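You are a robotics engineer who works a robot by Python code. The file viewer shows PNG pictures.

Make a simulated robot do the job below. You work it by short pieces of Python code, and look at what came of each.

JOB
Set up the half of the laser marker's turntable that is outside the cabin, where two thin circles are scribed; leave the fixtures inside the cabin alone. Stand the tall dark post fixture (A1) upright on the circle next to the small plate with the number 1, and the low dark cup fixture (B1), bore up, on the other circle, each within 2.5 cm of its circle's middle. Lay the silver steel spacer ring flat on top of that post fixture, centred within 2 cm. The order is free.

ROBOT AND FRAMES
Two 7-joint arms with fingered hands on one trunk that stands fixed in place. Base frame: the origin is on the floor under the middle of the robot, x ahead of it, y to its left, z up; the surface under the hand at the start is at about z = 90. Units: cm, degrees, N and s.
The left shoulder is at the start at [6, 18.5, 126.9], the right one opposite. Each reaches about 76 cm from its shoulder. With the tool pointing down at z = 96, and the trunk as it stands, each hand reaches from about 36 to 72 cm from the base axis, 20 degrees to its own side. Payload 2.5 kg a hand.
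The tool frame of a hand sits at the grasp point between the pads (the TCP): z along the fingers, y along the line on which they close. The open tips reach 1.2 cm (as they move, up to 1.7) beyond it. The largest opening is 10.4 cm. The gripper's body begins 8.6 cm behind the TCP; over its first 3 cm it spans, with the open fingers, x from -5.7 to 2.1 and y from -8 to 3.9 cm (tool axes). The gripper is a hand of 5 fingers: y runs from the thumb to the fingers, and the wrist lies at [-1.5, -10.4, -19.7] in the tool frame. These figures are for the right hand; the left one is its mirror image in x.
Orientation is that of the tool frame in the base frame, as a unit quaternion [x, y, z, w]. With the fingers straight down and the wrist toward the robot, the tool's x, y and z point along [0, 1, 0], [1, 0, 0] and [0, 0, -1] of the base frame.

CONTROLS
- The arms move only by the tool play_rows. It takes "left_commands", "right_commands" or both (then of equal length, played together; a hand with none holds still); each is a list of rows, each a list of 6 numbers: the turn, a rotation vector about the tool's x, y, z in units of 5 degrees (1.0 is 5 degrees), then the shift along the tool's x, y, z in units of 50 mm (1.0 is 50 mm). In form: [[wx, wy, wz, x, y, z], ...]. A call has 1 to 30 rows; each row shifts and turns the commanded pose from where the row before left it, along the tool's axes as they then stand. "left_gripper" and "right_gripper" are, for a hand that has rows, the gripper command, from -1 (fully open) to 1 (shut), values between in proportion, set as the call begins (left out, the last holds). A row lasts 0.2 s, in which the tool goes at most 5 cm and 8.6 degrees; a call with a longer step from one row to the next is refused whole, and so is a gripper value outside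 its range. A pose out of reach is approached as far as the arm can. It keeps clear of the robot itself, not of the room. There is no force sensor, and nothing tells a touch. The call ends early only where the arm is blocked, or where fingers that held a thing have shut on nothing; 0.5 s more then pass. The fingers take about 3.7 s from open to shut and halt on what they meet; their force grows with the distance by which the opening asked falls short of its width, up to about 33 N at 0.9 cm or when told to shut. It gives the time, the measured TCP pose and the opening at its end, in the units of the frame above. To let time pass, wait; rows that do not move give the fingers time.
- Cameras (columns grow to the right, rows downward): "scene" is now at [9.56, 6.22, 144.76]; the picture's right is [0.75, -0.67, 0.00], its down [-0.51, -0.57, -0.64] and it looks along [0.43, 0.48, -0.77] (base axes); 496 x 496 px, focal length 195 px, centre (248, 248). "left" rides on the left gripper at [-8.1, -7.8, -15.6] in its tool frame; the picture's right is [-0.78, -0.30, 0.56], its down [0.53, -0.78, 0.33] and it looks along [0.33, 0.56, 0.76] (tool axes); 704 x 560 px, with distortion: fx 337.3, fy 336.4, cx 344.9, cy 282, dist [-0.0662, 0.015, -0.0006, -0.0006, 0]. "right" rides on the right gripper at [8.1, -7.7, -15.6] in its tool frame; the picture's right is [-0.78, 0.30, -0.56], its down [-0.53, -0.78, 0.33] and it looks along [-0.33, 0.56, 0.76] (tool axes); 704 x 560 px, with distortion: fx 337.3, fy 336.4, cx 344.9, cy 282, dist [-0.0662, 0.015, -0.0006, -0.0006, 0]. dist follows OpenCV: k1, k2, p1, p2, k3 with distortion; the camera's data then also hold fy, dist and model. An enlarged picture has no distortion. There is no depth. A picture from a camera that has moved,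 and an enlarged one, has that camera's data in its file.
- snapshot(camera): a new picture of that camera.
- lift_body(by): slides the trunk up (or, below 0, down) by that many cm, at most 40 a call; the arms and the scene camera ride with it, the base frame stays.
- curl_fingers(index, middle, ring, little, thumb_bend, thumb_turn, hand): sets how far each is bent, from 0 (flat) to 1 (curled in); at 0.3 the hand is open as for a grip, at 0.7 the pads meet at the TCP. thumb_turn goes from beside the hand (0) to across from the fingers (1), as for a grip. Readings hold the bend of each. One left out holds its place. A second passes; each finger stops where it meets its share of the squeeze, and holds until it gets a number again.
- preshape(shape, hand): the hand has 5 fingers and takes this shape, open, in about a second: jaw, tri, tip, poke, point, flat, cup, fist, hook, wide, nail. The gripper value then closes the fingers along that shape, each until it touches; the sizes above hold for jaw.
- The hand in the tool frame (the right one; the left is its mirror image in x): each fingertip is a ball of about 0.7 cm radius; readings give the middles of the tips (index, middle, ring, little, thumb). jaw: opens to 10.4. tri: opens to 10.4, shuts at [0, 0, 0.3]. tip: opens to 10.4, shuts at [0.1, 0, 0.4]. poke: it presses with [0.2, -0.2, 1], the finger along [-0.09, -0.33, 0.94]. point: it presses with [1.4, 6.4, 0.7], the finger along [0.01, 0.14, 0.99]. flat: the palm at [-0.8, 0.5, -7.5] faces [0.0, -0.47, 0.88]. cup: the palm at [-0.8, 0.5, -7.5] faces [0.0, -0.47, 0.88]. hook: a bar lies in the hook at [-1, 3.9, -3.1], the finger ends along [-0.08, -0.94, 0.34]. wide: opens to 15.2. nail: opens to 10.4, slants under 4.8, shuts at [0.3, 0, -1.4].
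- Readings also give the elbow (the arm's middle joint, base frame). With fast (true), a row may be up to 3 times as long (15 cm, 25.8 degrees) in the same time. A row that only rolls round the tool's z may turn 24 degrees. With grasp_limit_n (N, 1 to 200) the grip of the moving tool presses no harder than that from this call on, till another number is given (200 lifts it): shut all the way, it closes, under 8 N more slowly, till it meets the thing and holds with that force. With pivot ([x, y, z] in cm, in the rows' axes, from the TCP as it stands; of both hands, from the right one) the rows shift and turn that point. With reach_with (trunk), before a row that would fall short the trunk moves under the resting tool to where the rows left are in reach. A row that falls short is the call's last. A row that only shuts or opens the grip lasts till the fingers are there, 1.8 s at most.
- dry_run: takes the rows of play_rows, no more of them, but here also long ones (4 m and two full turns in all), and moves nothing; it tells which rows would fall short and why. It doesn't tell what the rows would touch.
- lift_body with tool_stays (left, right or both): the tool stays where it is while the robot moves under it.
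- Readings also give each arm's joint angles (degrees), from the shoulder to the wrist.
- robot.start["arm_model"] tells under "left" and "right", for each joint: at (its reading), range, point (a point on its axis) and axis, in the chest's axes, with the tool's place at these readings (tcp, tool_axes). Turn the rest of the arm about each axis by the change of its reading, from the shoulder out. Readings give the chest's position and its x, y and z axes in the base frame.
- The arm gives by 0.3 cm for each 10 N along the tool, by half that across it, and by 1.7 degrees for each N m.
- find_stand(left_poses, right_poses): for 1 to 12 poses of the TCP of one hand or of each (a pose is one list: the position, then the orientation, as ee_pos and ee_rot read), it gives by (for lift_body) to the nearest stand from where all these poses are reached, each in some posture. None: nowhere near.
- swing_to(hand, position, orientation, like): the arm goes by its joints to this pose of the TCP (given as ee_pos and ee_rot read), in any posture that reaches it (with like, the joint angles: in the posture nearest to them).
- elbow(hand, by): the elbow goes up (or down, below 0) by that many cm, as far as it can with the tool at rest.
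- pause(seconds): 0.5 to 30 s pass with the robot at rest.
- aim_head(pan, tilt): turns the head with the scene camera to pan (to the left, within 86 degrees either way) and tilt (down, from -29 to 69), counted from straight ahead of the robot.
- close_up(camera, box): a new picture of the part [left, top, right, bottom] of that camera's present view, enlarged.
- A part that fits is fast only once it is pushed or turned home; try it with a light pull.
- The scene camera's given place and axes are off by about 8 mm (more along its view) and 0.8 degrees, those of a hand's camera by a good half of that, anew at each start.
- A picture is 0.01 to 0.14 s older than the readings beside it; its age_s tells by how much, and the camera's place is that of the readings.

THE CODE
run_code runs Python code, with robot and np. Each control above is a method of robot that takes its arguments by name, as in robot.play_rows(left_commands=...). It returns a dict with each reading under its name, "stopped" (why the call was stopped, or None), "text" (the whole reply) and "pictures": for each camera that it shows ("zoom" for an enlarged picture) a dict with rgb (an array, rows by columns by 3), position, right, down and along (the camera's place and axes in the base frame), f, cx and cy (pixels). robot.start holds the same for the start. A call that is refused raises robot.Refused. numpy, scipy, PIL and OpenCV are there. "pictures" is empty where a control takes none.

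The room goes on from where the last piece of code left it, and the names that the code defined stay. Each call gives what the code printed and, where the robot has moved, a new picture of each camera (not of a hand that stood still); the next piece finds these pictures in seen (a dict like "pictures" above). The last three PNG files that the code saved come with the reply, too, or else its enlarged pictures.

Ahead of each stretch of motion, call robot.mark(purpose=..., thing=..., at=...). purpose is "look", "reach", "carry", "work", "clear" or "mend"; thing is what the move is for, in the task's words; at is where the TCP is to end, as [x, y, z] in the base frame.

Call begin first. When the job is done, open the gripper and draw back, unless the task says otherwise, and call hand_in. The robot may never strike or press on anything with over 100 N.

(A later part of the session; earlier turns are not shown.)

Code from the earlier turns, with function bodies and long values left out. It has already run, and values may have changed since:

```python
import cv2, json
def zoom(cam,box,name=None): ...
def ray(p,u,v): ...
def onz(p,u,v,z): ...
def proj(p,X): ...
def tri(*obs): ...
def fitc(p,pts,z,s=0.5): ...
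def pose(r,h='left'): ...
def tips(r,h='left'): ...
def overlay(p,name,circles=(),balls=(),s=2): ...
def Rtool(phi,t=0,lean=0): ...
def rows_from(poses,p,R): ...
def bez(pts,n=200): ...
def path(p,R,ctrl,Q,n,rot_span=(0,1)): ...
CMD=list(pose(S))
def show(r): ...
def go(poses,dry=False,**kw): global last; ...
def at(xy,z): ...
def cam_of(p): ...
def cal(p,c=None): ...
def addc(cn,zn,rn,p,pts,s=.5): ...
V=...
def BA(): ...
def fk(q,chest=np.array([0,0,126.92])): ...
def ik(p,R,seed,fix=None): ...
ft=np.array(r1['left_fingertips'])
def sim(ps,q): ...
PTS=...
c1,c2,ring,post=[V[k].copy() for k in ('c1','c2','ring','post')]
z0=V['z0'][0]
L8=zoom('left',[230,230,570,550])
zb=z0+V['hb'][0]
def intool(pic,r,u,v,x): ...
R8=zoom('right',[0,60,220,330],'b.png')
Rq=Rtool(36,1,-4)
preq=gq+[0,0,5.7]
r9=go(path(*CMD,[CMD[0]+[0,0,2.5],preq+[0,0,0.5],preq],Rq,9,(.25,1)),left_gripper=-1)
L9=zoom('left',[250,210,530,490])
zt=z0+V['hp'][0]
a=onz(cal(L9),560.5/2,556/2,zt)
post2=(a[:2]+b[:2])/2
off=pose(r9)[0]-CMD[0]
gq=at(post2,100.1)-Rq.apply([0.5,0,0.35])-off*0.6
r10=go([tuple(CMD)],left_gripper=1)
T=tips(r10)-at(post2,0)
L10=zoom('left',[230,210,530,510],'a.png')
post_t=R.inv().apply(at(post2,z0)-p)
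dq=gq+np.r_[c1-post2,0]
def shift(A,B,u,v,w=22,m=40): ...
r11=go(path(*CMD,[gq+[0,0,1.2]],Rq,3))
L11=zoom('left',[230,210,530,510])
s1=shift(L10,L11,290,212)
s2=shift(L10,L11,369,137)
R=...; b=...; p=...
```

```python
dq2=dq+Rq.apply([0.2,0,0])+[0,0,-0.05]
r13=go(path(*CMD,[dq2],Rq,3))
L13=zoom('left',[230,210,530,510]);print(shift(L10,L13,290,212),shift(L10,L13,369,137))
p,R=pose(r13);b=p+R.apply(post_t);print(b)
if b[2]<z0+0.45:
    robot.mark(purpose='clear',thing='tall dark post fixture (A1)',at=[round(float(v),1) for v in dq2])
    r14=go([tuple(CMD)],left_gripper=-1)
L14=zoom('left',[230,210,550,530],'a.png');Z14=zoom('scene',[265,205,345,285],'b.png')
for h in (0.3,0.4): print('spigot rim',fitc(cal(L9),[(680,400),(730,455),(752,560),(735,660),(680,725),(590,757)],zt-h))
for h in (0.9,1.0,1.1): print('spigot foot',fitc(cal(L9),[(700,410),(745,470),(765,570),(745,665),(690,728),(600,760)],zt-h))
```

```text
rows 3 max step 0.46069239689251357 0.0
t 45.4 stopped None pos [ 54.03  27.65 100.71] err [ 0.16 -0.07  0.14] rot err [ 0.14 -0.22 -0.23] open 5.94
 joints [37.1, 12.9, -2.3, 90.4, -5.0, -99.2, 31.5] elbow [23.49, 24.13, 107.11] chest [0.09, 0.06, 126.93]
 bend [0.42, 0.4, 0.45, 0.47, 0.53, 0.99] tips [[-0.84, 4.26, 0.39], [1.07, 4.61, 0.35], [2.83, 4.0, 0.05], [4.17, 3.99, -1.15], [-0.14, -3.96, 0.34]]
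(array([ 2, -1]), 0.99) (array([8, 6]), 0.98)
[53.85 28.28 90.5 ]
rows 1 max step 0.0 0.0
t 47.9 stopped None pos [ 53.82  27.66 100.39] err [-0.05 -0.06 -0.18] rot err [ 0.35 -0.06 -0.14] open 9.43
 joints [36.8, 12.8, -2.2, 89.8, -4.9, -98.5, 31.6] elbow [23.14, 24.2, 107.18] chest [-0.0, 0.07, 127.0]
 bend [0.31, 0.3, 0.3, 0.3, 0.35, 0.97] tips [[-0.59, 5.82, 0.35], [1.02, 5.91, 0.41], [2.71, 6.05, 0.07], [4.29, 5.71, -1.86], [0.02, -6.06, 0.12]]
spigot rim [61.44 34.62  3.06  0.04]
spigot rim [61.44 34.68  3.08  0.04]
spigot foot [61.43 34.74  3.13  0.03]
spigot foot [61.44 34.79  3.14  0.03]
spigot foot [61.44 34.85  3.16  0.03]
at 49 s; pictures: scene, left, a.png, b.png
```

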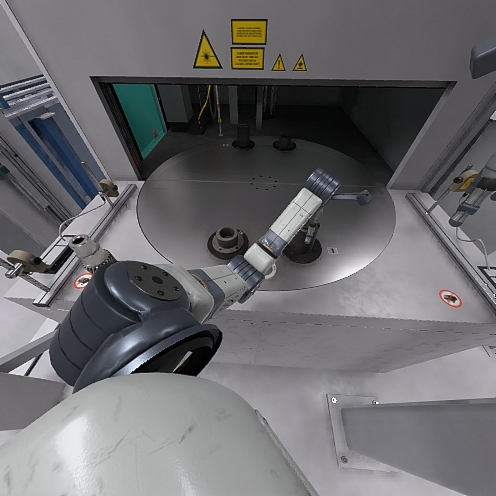

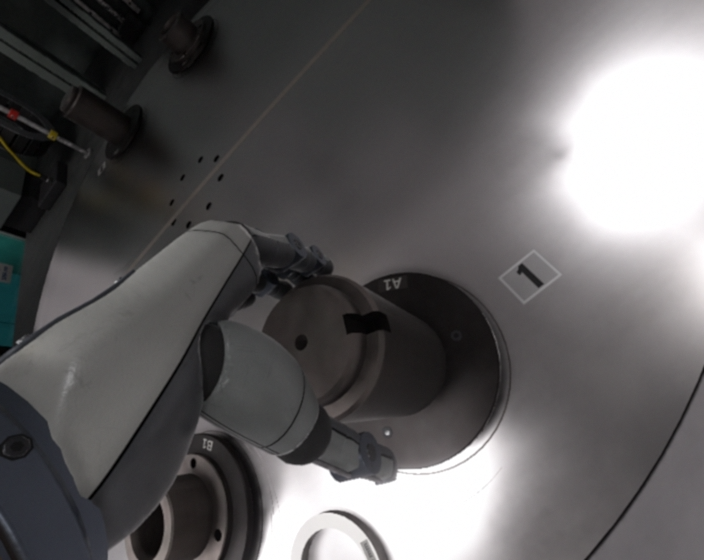

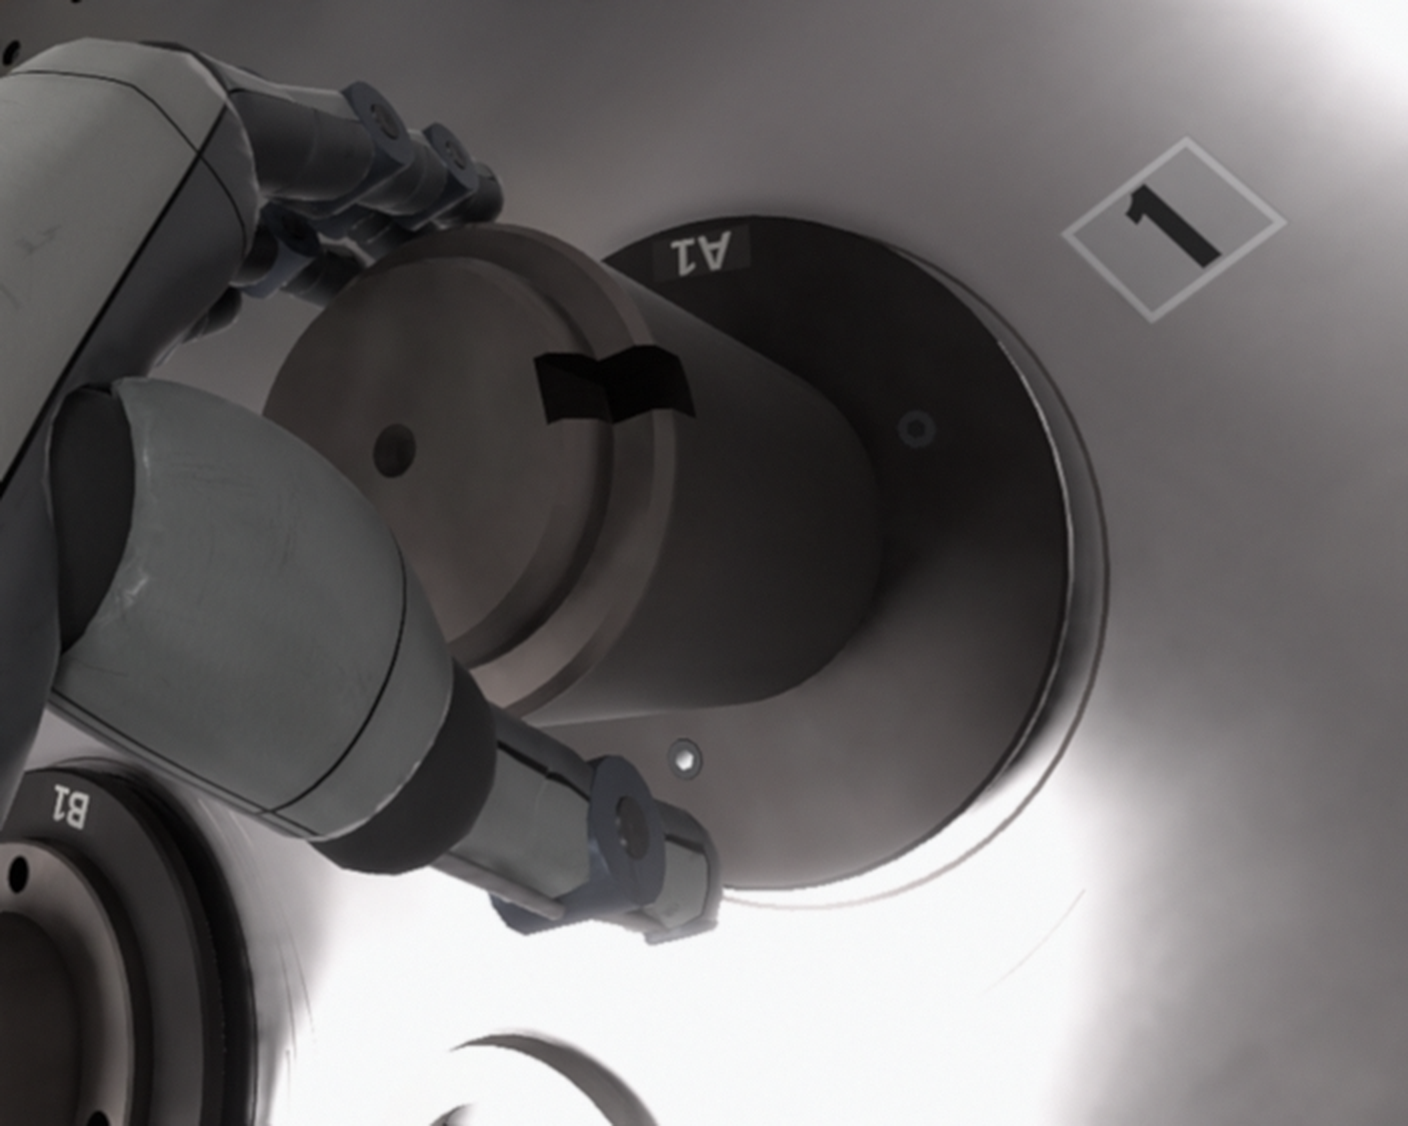

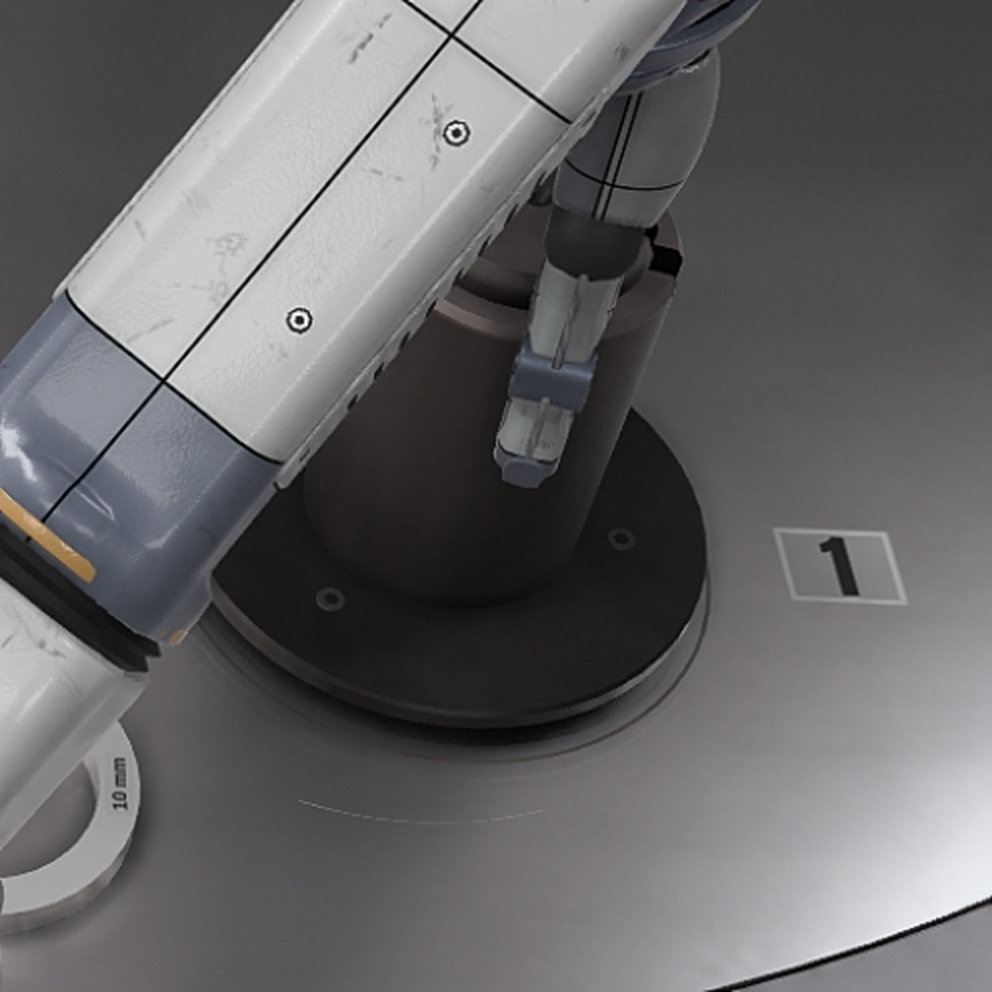

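```python
a=onz(cal(L14),394.5/2,451/2,zt);b=fitc(cal(L14),[(620,252),(760,217),(900,257),(1010,365),(1064,550),(1030,710),(920,840),(770,886)],zb)
c=fitc(cal(L14),[(980,300),(1070,420),(1108,580),(1070,740),(950,870),(810,908)],z0);print(a,b,c)
post3=a[:2].copy()
Rr=Rtool(33,0,0.5)
gr=at(ring,z0+1.05)-Rr.apply([0.45,0,0]);prer=gr+[0,0,4]
p0_=CMD[0]
ps=path(*CMD,[p0_+[0,0,9],p0_+[-5,2,9],prer+[1,0.5,15],prer+[0,0,10],prer],Rr,14,(.2,.9))
ok=True
for p,R in ps:
    T=p+R.apply(np.r_[ft,[[0,5.5,-2],[0,4.8,-4]]]);dr=np.linalg.norm(T[:,:2]-post3,axis=1)-3.93;dz=T[:,2]-zt
    cl=(np.hypot(np.maximum(dr,0),np.maximum(dz,0))-0.7).min();print(p,cl.round(1));ok&=cl>0.4
go(ps+[(gr,Rr)],dry=True);print(ok)
```

```text
[ 53.69  28.23 103.37] [53.75 28.08  7.41  0.01] [53.56 27.79  7.77  0.02]
[ 53.84  27.73 101.63] 0.8
[ 53.64  27.8  103.21] 0.9
[ 53.01  28.   105.13] 0.9
[ 51.57  28.39 106.97] 2.2
[ 49.28  28.9  108.18] 3.5
[ 46.53  29.39 108.59] 4.0
[ 43.68  29.78 108.2 ] 4.3
[ 41.09  30.04 106.92] 5.0
[ 39.24  30.14 104.81] 5.8
[ 38.27  30.14 102.35] 6.6
[ 37.86  30.11 100.  ] 6.9
[37.71 30.09 97.97] 7.0
[37.67 30.08 96.37] 7.1
[37.67 30.08 95.3 ] 7.1
rows 15 max step 4.0 0.7369469167224583
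every row is in reach
left fingertips at the last pose, as now bent (base frame): [[42.8, 32.7, 90.9], [41.9, 34.1, 90.8], [41.1, 35.5, 91.2], [40.0, 36.7, 93.1], [32.6, 26.7, 91.0]]
True
at 52 s; pictures: scene
```

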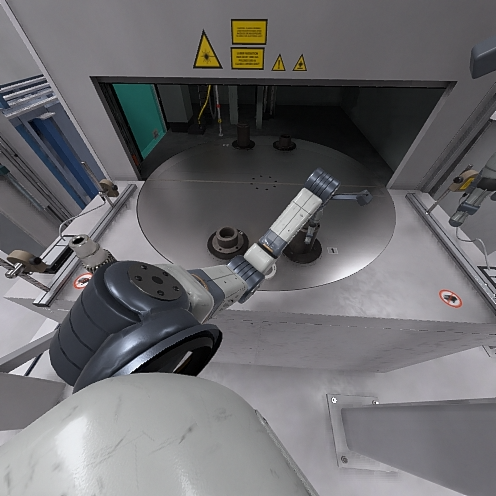

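```python
robot.mark(purpose='reach',thing='silver steel spacer ring',at=[round(float(v),1) for v in gr])
r15=go(ps)
L15=zoom('left',[260,220,500,500])
zr=z0+V['hr'][0]
overlay(cal(L15),'a.png',circles=[(*ring,zr,V['ro'][0]),(*ring,zr,V['ri'][0]),(*ring,z0,V['ri'][0])],balls=tips(r15))
Z15=zoom('scene',[225,225,305,305]);overlay(cal(Z15),'b.png',balls=tips(r15))
Z15p=zoom('scene',[270,200,340,275],'c.png')
```

```text
rows 14 max step 2.9072295553571155 0.7369469167224583
t 55.5 stopped None pos [37.53 30.07 95.23] err [-0.14 -0.01 -0.07] rot err [ 0.4   0.06 -0.13] open 9.43
 joints [-1.9, 4.0, 15.5, 129.8, -7.1, -93.6, 16.4] elbow [7.05, 20.82, 100.22] chest [-0.0, 0.08, 127.04]
 bend [0.31, 0.3, 0.3, 0.3, 0.35, 0.97] tips [[-0.59, 5.82, 0.35], [1.02, 5.91, 0.41], [2.71, 6.05, 0.07], [4.29, 5.71, -1.86], [0.02, -6.06, 0.12]]
at 58 s; pictures: scene, left, a.png, b.png, c.png
```

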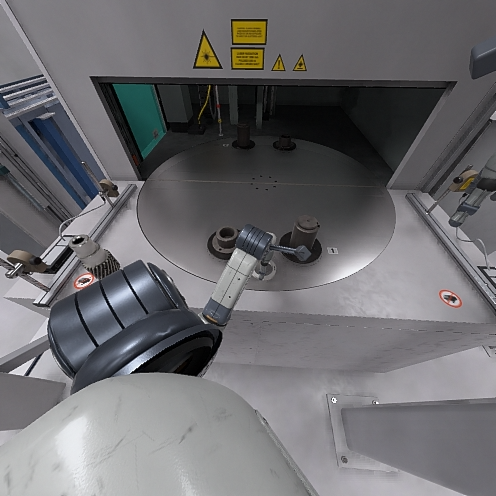

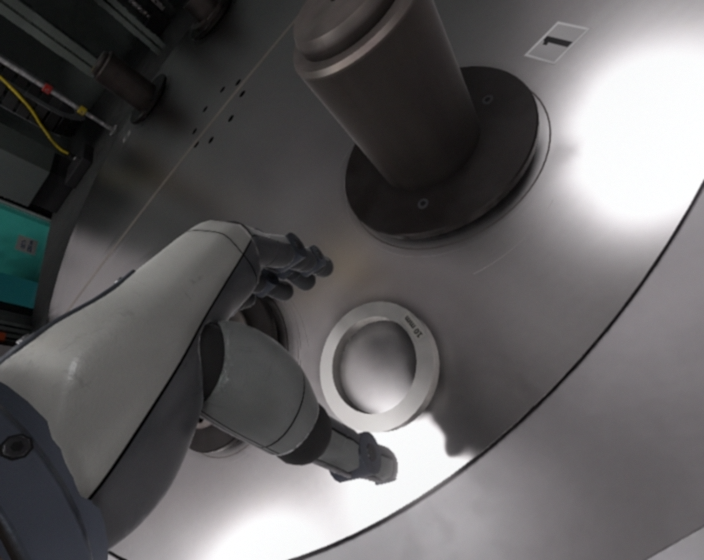

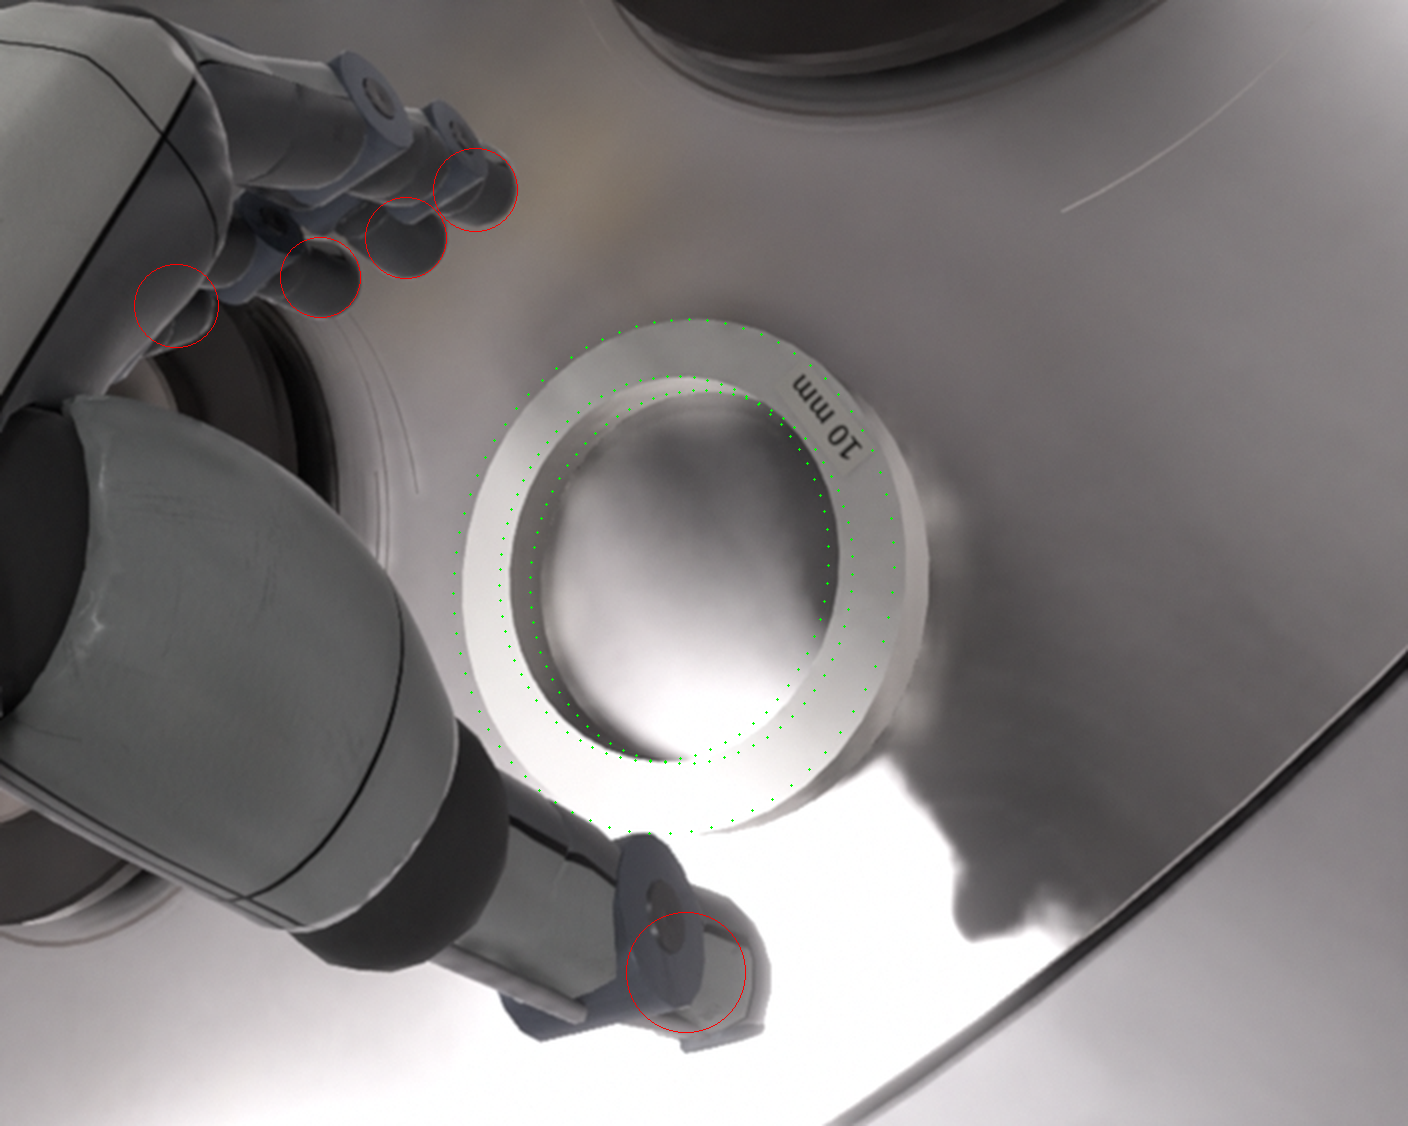

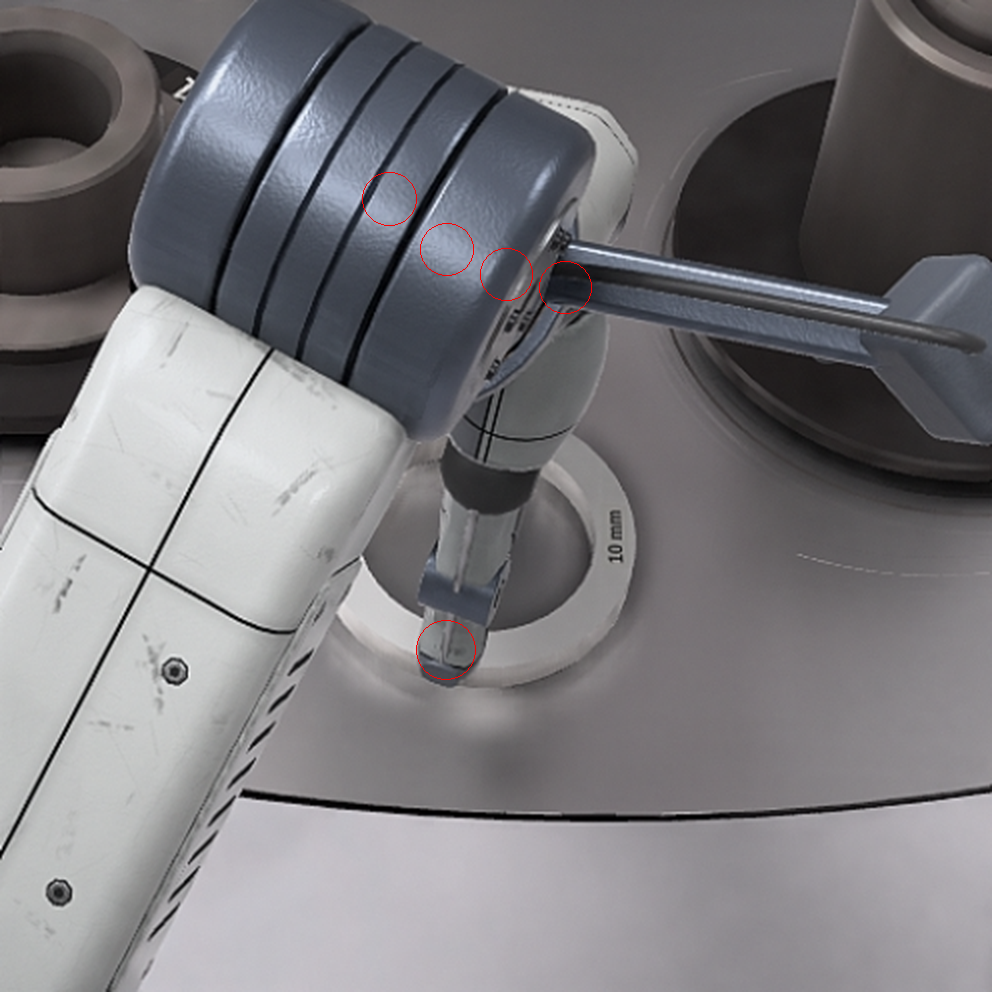

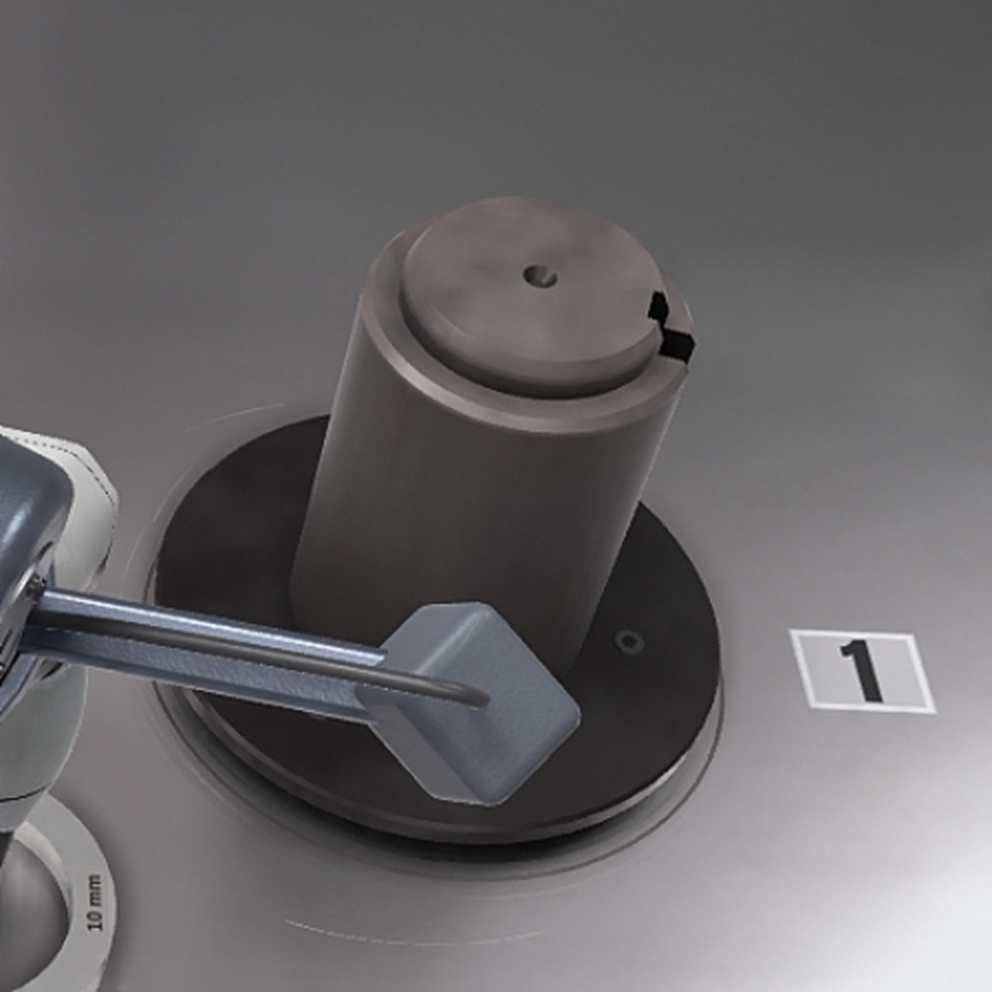

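```python
rO=[(462,590),(490,465),(570,360),(695,319),(800,352),(880,450),(905,570),(885,665),(490,712)]
rI=[(510,575),(535,475),(600,400),(685,376),(770,403),(822,475),(839,565),(815,665),(660,762),(580,733),(528,660)]
addc('ring','hr','ro',L15,rO);addc('ring','hr','ri',L15,rI)
addc('c1','h0','rc',L14,[(980,300),(1070,420),(1108,580),(1070,740),(950,870),(810,908)])
PTS+=[('bplate',L14,1172/2,228/2),('bplate',L8,1291/2,688/2),('bplate',R8,624/2,909/2),('top3',L14,394.5/2,451/2),('top3',Z15p,540/2,277/2)]
BA();z0=V['z0'][0];zr=z0+V['hr'][0];zt=z0+V['hp'][0];zb=z0+V['hb'][0];print(V['top3'])
f=fitc(cal(L15),rO,zr);print(f)
off=pose(r15)[0]-CMD[0]
gr=at(f[:2],z0+1.03)-Rr.apply([0.45,0,0])-off;print(gr)
r16=go(path(*CMD,[gr+[0,0,2],gr],Rr,5))
print(tips(r16)-at(f[:2],z0))
L16=zoom('left',[240,200,480,500],'a.png')
```

```text
rms 0.39683022617808517
z0 [90.11] +- [0.13]
hr [0.86] +- [0.07]
hb [1.36] +- [0.08]
hp [13.16] +- [0.08]
hc [6.29] +- [0.1]
rc [7.79] +- [0.02]
ro [4.21] +- [0.03]
ri [3.17] +- [0.03]
rb [7.42] +- [0.02]
rp [3.93] +- [0.05]
rt [2.85] +- [0.03]
rci [2.66] +- [0.04]
c1 [53.66 27.91] +- [0.1  0.09]
c2 [35.37 46.43] +- [0.08 0.1 ]
ring [37.51 30.43] +- [0.08 0.09]
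post [66.49 38.22] +- [0.09 0.09]
cup [53.04 60.09] +- [0.08 0.1 ]
scene [-0.51  0.01  0.68  0.27  0.12 -0.07] +- [0.16 0.14 0.15 0.1  0.12 0.09]
left [ 0.13 -0.13  0.32  0.29  0.21 -0.21] +- [0.1  0.1  0.13 0.11 0.1  0.09]
right [ 0.22 -0.17 -0.37  0.19  0.   -0.08] +- [0.22 0.2  0.25 0.22 0.23 0.2 ]
[ 53.72  28.15 103.35]
[37.52 30.41  4.2   0.02]
[37.91 30.04 91.21]
rows 5 max step 1.0764810692977642 2.4848204777169974e-16
t 61.2 stopped None pos [37.63 29.95 91.06] err [-0.28 -0.09 -0.15] rot err [ 0.3   0.11 -0.13] open 9.42
 joints [-8.1, 11.1, 10.1, 124.4, -4.3, -84.7, 27.3] elbow [4.04, 24.18, 100.45] chest [-0.02, 0.07, 127.01]
 bend [0.31, 0.3, 0.3, 0.3, 0.35, 0.97] tips [[-0.59, 5.82, 0.35], [1.02, 5.91, 0.41], [2.71, 6.05, 0.07], [4.29, 5.71, -1.86], [0.02, -6.06, 0.12]]
[[ 5.3   2.23  0.62]
 [ 4.5   3.63  0.57]
 [ 3.69  5.12  0.91]
 [ 2.54  6.25  2.84]
 [-4.98 -3.75  0.81]]
at 62 s; pictures: scene, left, a.png
```

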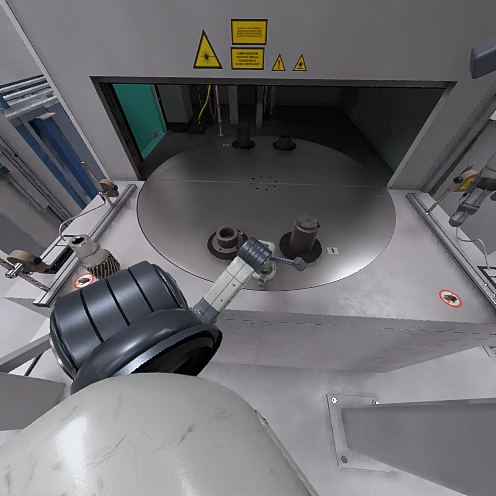

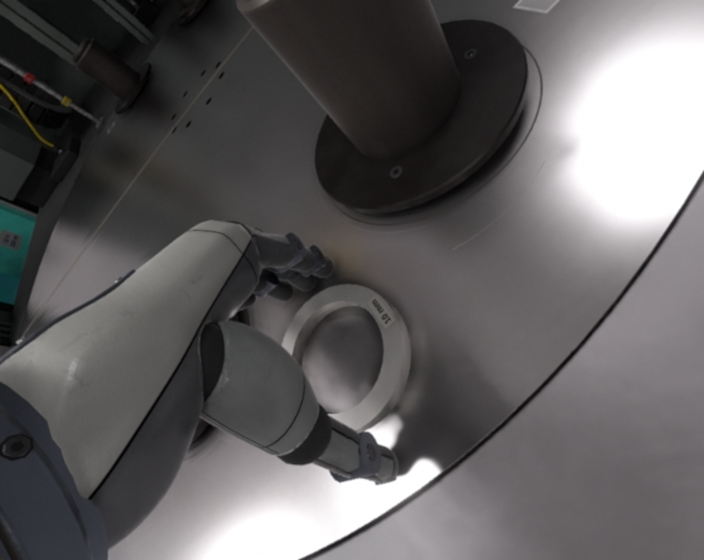

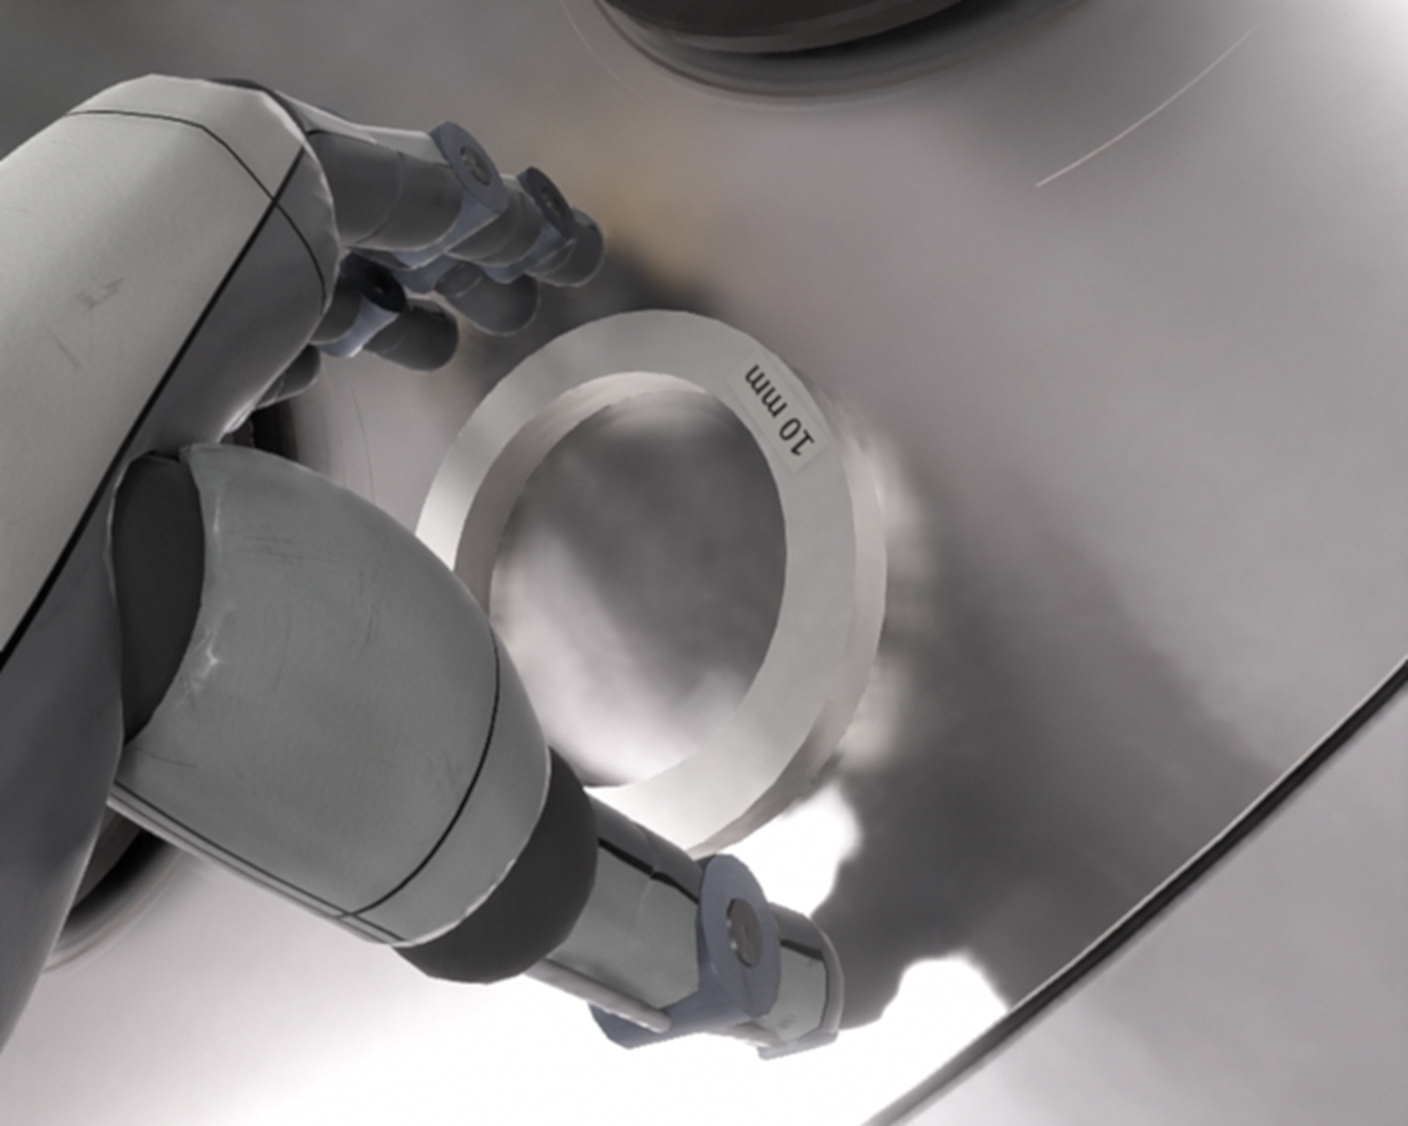

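```python
r17=go([tuple(CMD)],left_gripper=1,grasp_limit_n=18)
T=tips(r17)-at(f[:2],z0);print(T,np.linalg.norm(T[:,:2],axis=1))
L17=zoom('left',[240,200,480,500],'a.png');Z17=zoom('scene',[235,240,295,300],'b.png')
```

```text
rows 1 max step 0.0 0.0
t 65.7 stopped None pos [37.67 29.94 91.28] err [-0.24 -0.1   0.07] rot err [ 0.19 -0.09 -0.13] open 8.01
 joints [-8.2, 11.1, 10.1, 124.5, -4.4, -84.7, 27.2] elbow [4.24, 24.14, 100.55] chest [-0.02, 0.06, 127.01]
 bend [0.39, 0.39, 0.43, 0.44, 0.41, 0.99] tips [[-0.56, 4.53, 0.47], [1.12, 4.8, 0.43], [2.83, 4.31, -0.03], [4.09, 4.29, -1.24], [0.04, -4.38, 0.31]]
[[ 4.25  1.54  0.73]
 [ 3.56  3.09  0.77]
 [ 2.21  4.26  1.22]
 [ 1.5   5.3   2.43]
 [-3.54 -2.83  0.84]] [4.52 4.71 4.8  5.51 4.53]
at 66 s; pictures: scene, left, a.png, b.png
```

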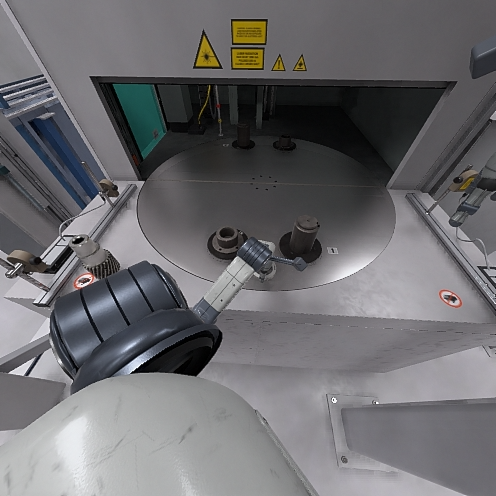

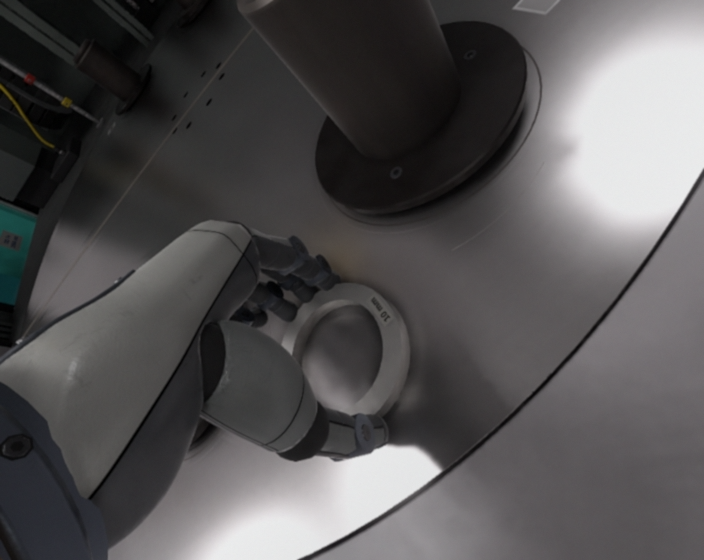

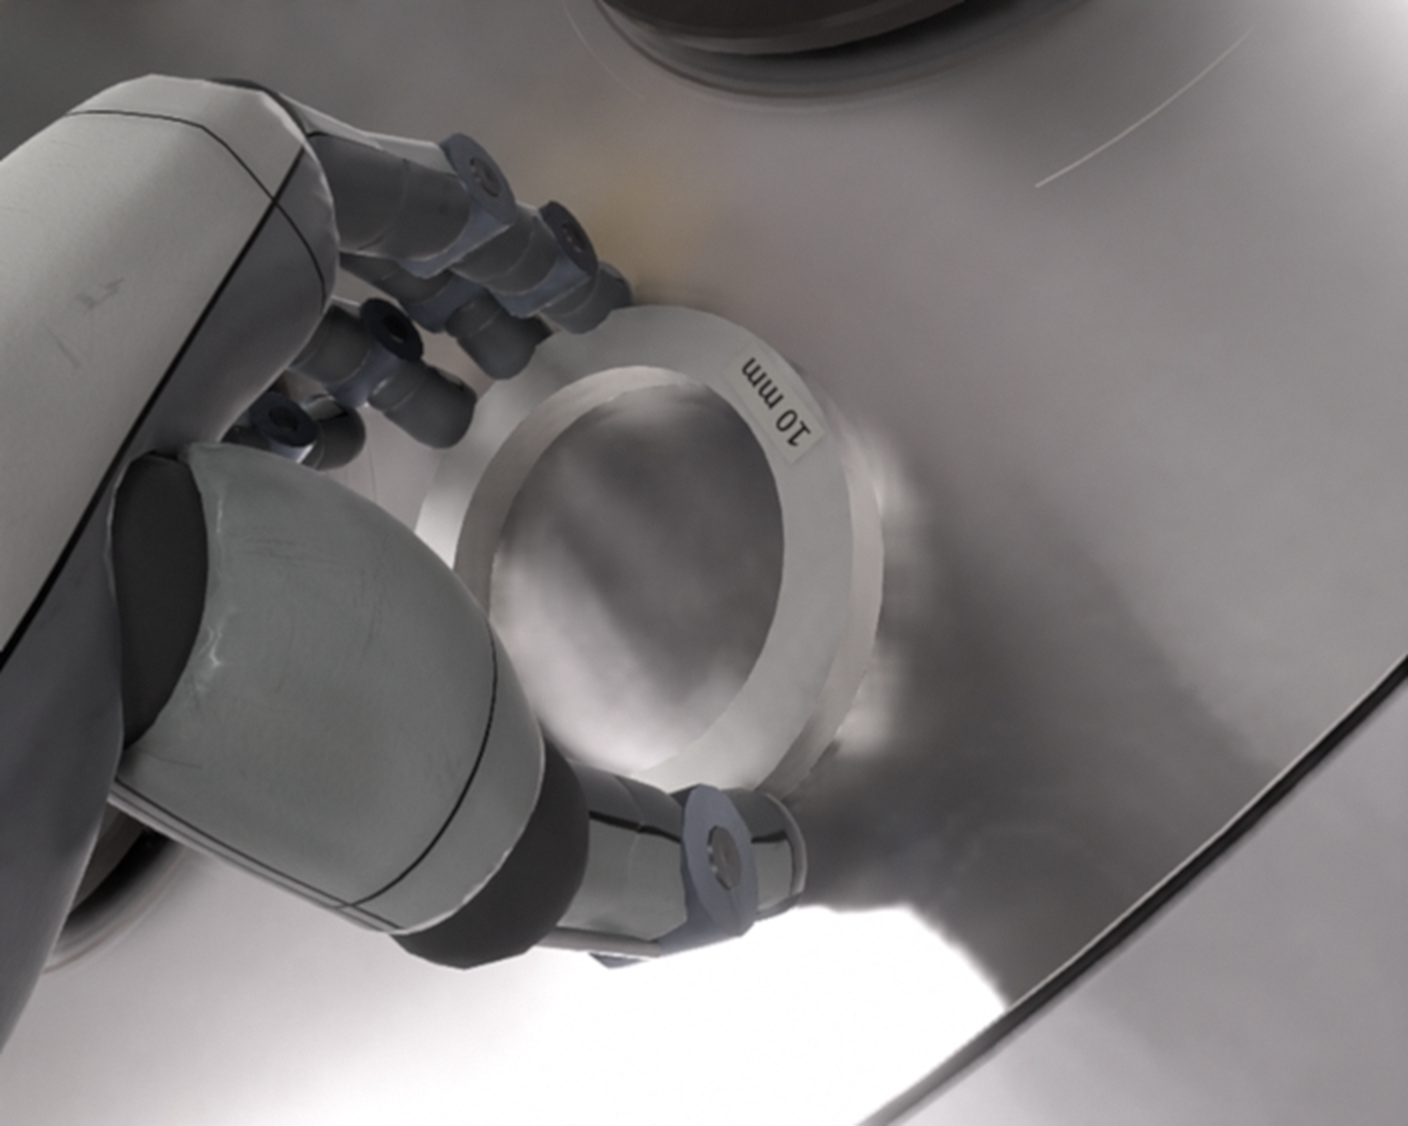

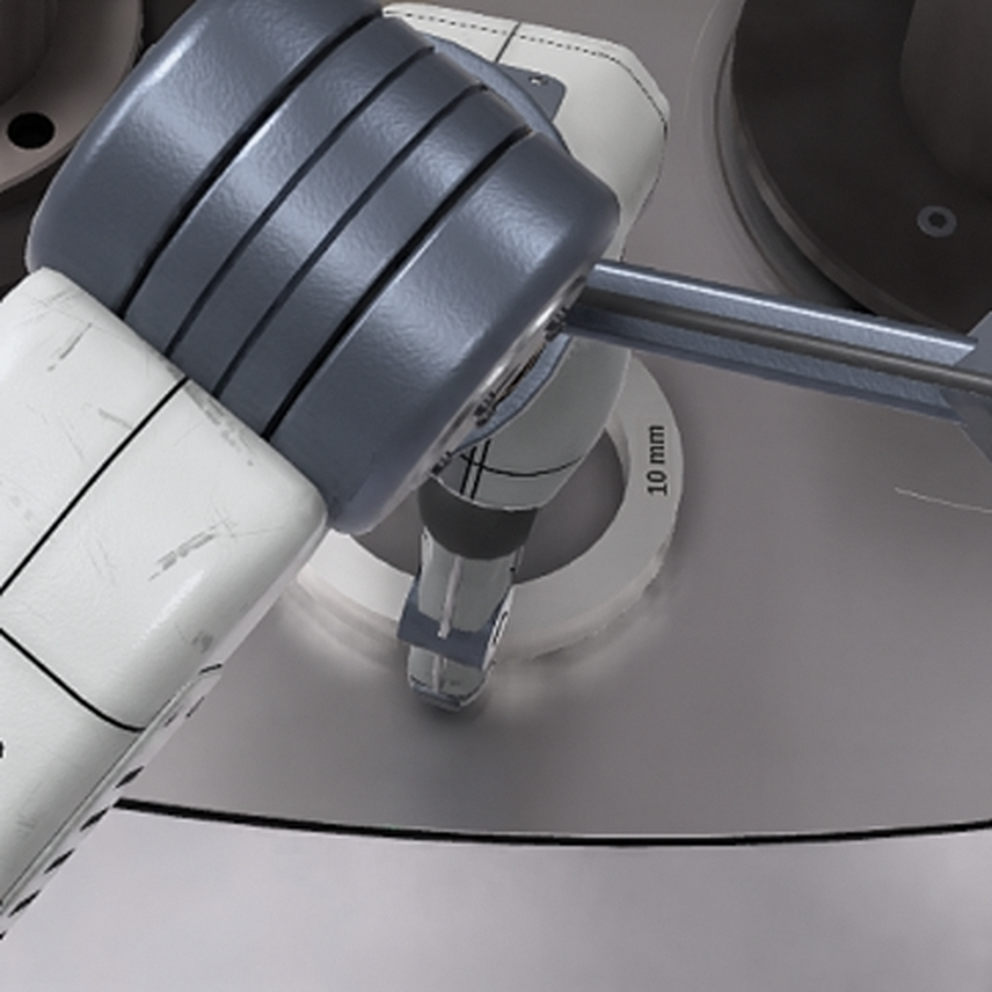

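```python
f2=fitc(cal(L17),[(455,560),(480,480),(540,405),(645,366),(720,392),(768,460),(784,545),(765,650),(700,735)],zr);print(f2)
p,R=pose(r17);ring_t=R.inv().apply(at(f2[:2],zr-1.0)-p);print(ring_t)
post3=V['top3'][:2].copy()
dr_=at(post3,zt)-Rr.apply(ring_t)+[0.12,0.05,0.1]
robot.mark(purpose='carry',thing='silver steel spacer ring',at=[round(float(v),1) for v in dr_])
r18=go([(gr+[0,0,h],Rr) for h in (0.6,1.4,2.4)])
L18=zoom('left',[240,200,480,500],'a.png');s1=shift(L17,L18,389,202,w=26);print(s1)
if not r18['stopped'] and np.abs(s1[0]).max()<8:
    p0_=CMD[0]
    ps=path(*CMD,[p0_+[0,0,9],p0_+[0,0,16],dr_+[-8,1,4.5],dr_+[0,0,1.6]],Rr,15)
    cl=min(np.hypot(max(np.linalg.norm(q[:2]-post3)-3.93-6.3,0),max(q[2]-1.3-zt,0)) for q,_ in ps);print('clear',cl)
    if cl>1:
        r19=go(ps)
        L19=zoom('left',[240,200,480,500],'a.png');print(shift(L17,L19,389,202,w=26));Z19=zoom('scene',[280,190,335,245],'b.png')
```

```text
[37.69 30.7   3.19  0.02]
[0.63 0.42 1.31]
rows 3 max step 1.0 2.4848841740691197e-17
t 66.8 stopped None pos [37.83 29.78 93.45] err [-0.08 -0.26 -0.16] rot err [ 0.34 -0.05 -0.03] open 7.83
 joints [-5.9, 13.5, 9.7, 127.5, -2.6, -90.6, 28.1] elbow [5.07, 25.05, 100.74] chest [0.01, 0.08, 127.02]
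 bend [0.39, 0.38, 0.44, 0.44, 0.42, 0.99] tips [[-0.55, 4.64, 0.36], [1.12, 4.8, 0.43], [2.71, 4.25, -0.06], [4.2, 4.29, -1.29], [0.04, -4.38, 0.31]]
(array([-7, -3]), 0.97)
clear 1.7095082499371017
rows 15 max step 2.394368596100528 0.0
t 70.3 stopped None pos [ 53.83  27.52 105.99] err [ 0.01  0.08 -0.29] rot err [ 0.34 -0.05 -0.03] open 7.61
 joints [46.0, 32.7, -24.3, 95.9, 17.4, -102.1, 48.5] elbow [23.99, 32.15, 111.91] chest [0.02, 0.08, 127.05]
 bend [0.39, 0.39, 0.44, 0.44, 0.43, 0.99] tips [[-0.63, 4.57, 0.45], [1.12, 4.8, 0.43], [2.71, 4.25, -0.06], [4.2, 4.29, -1.29], [0.04, -4.38, 0.31]]
(array([-6, -3]), 0.89)
at 70 s; pictures: scene, left, a.png, b.png
```

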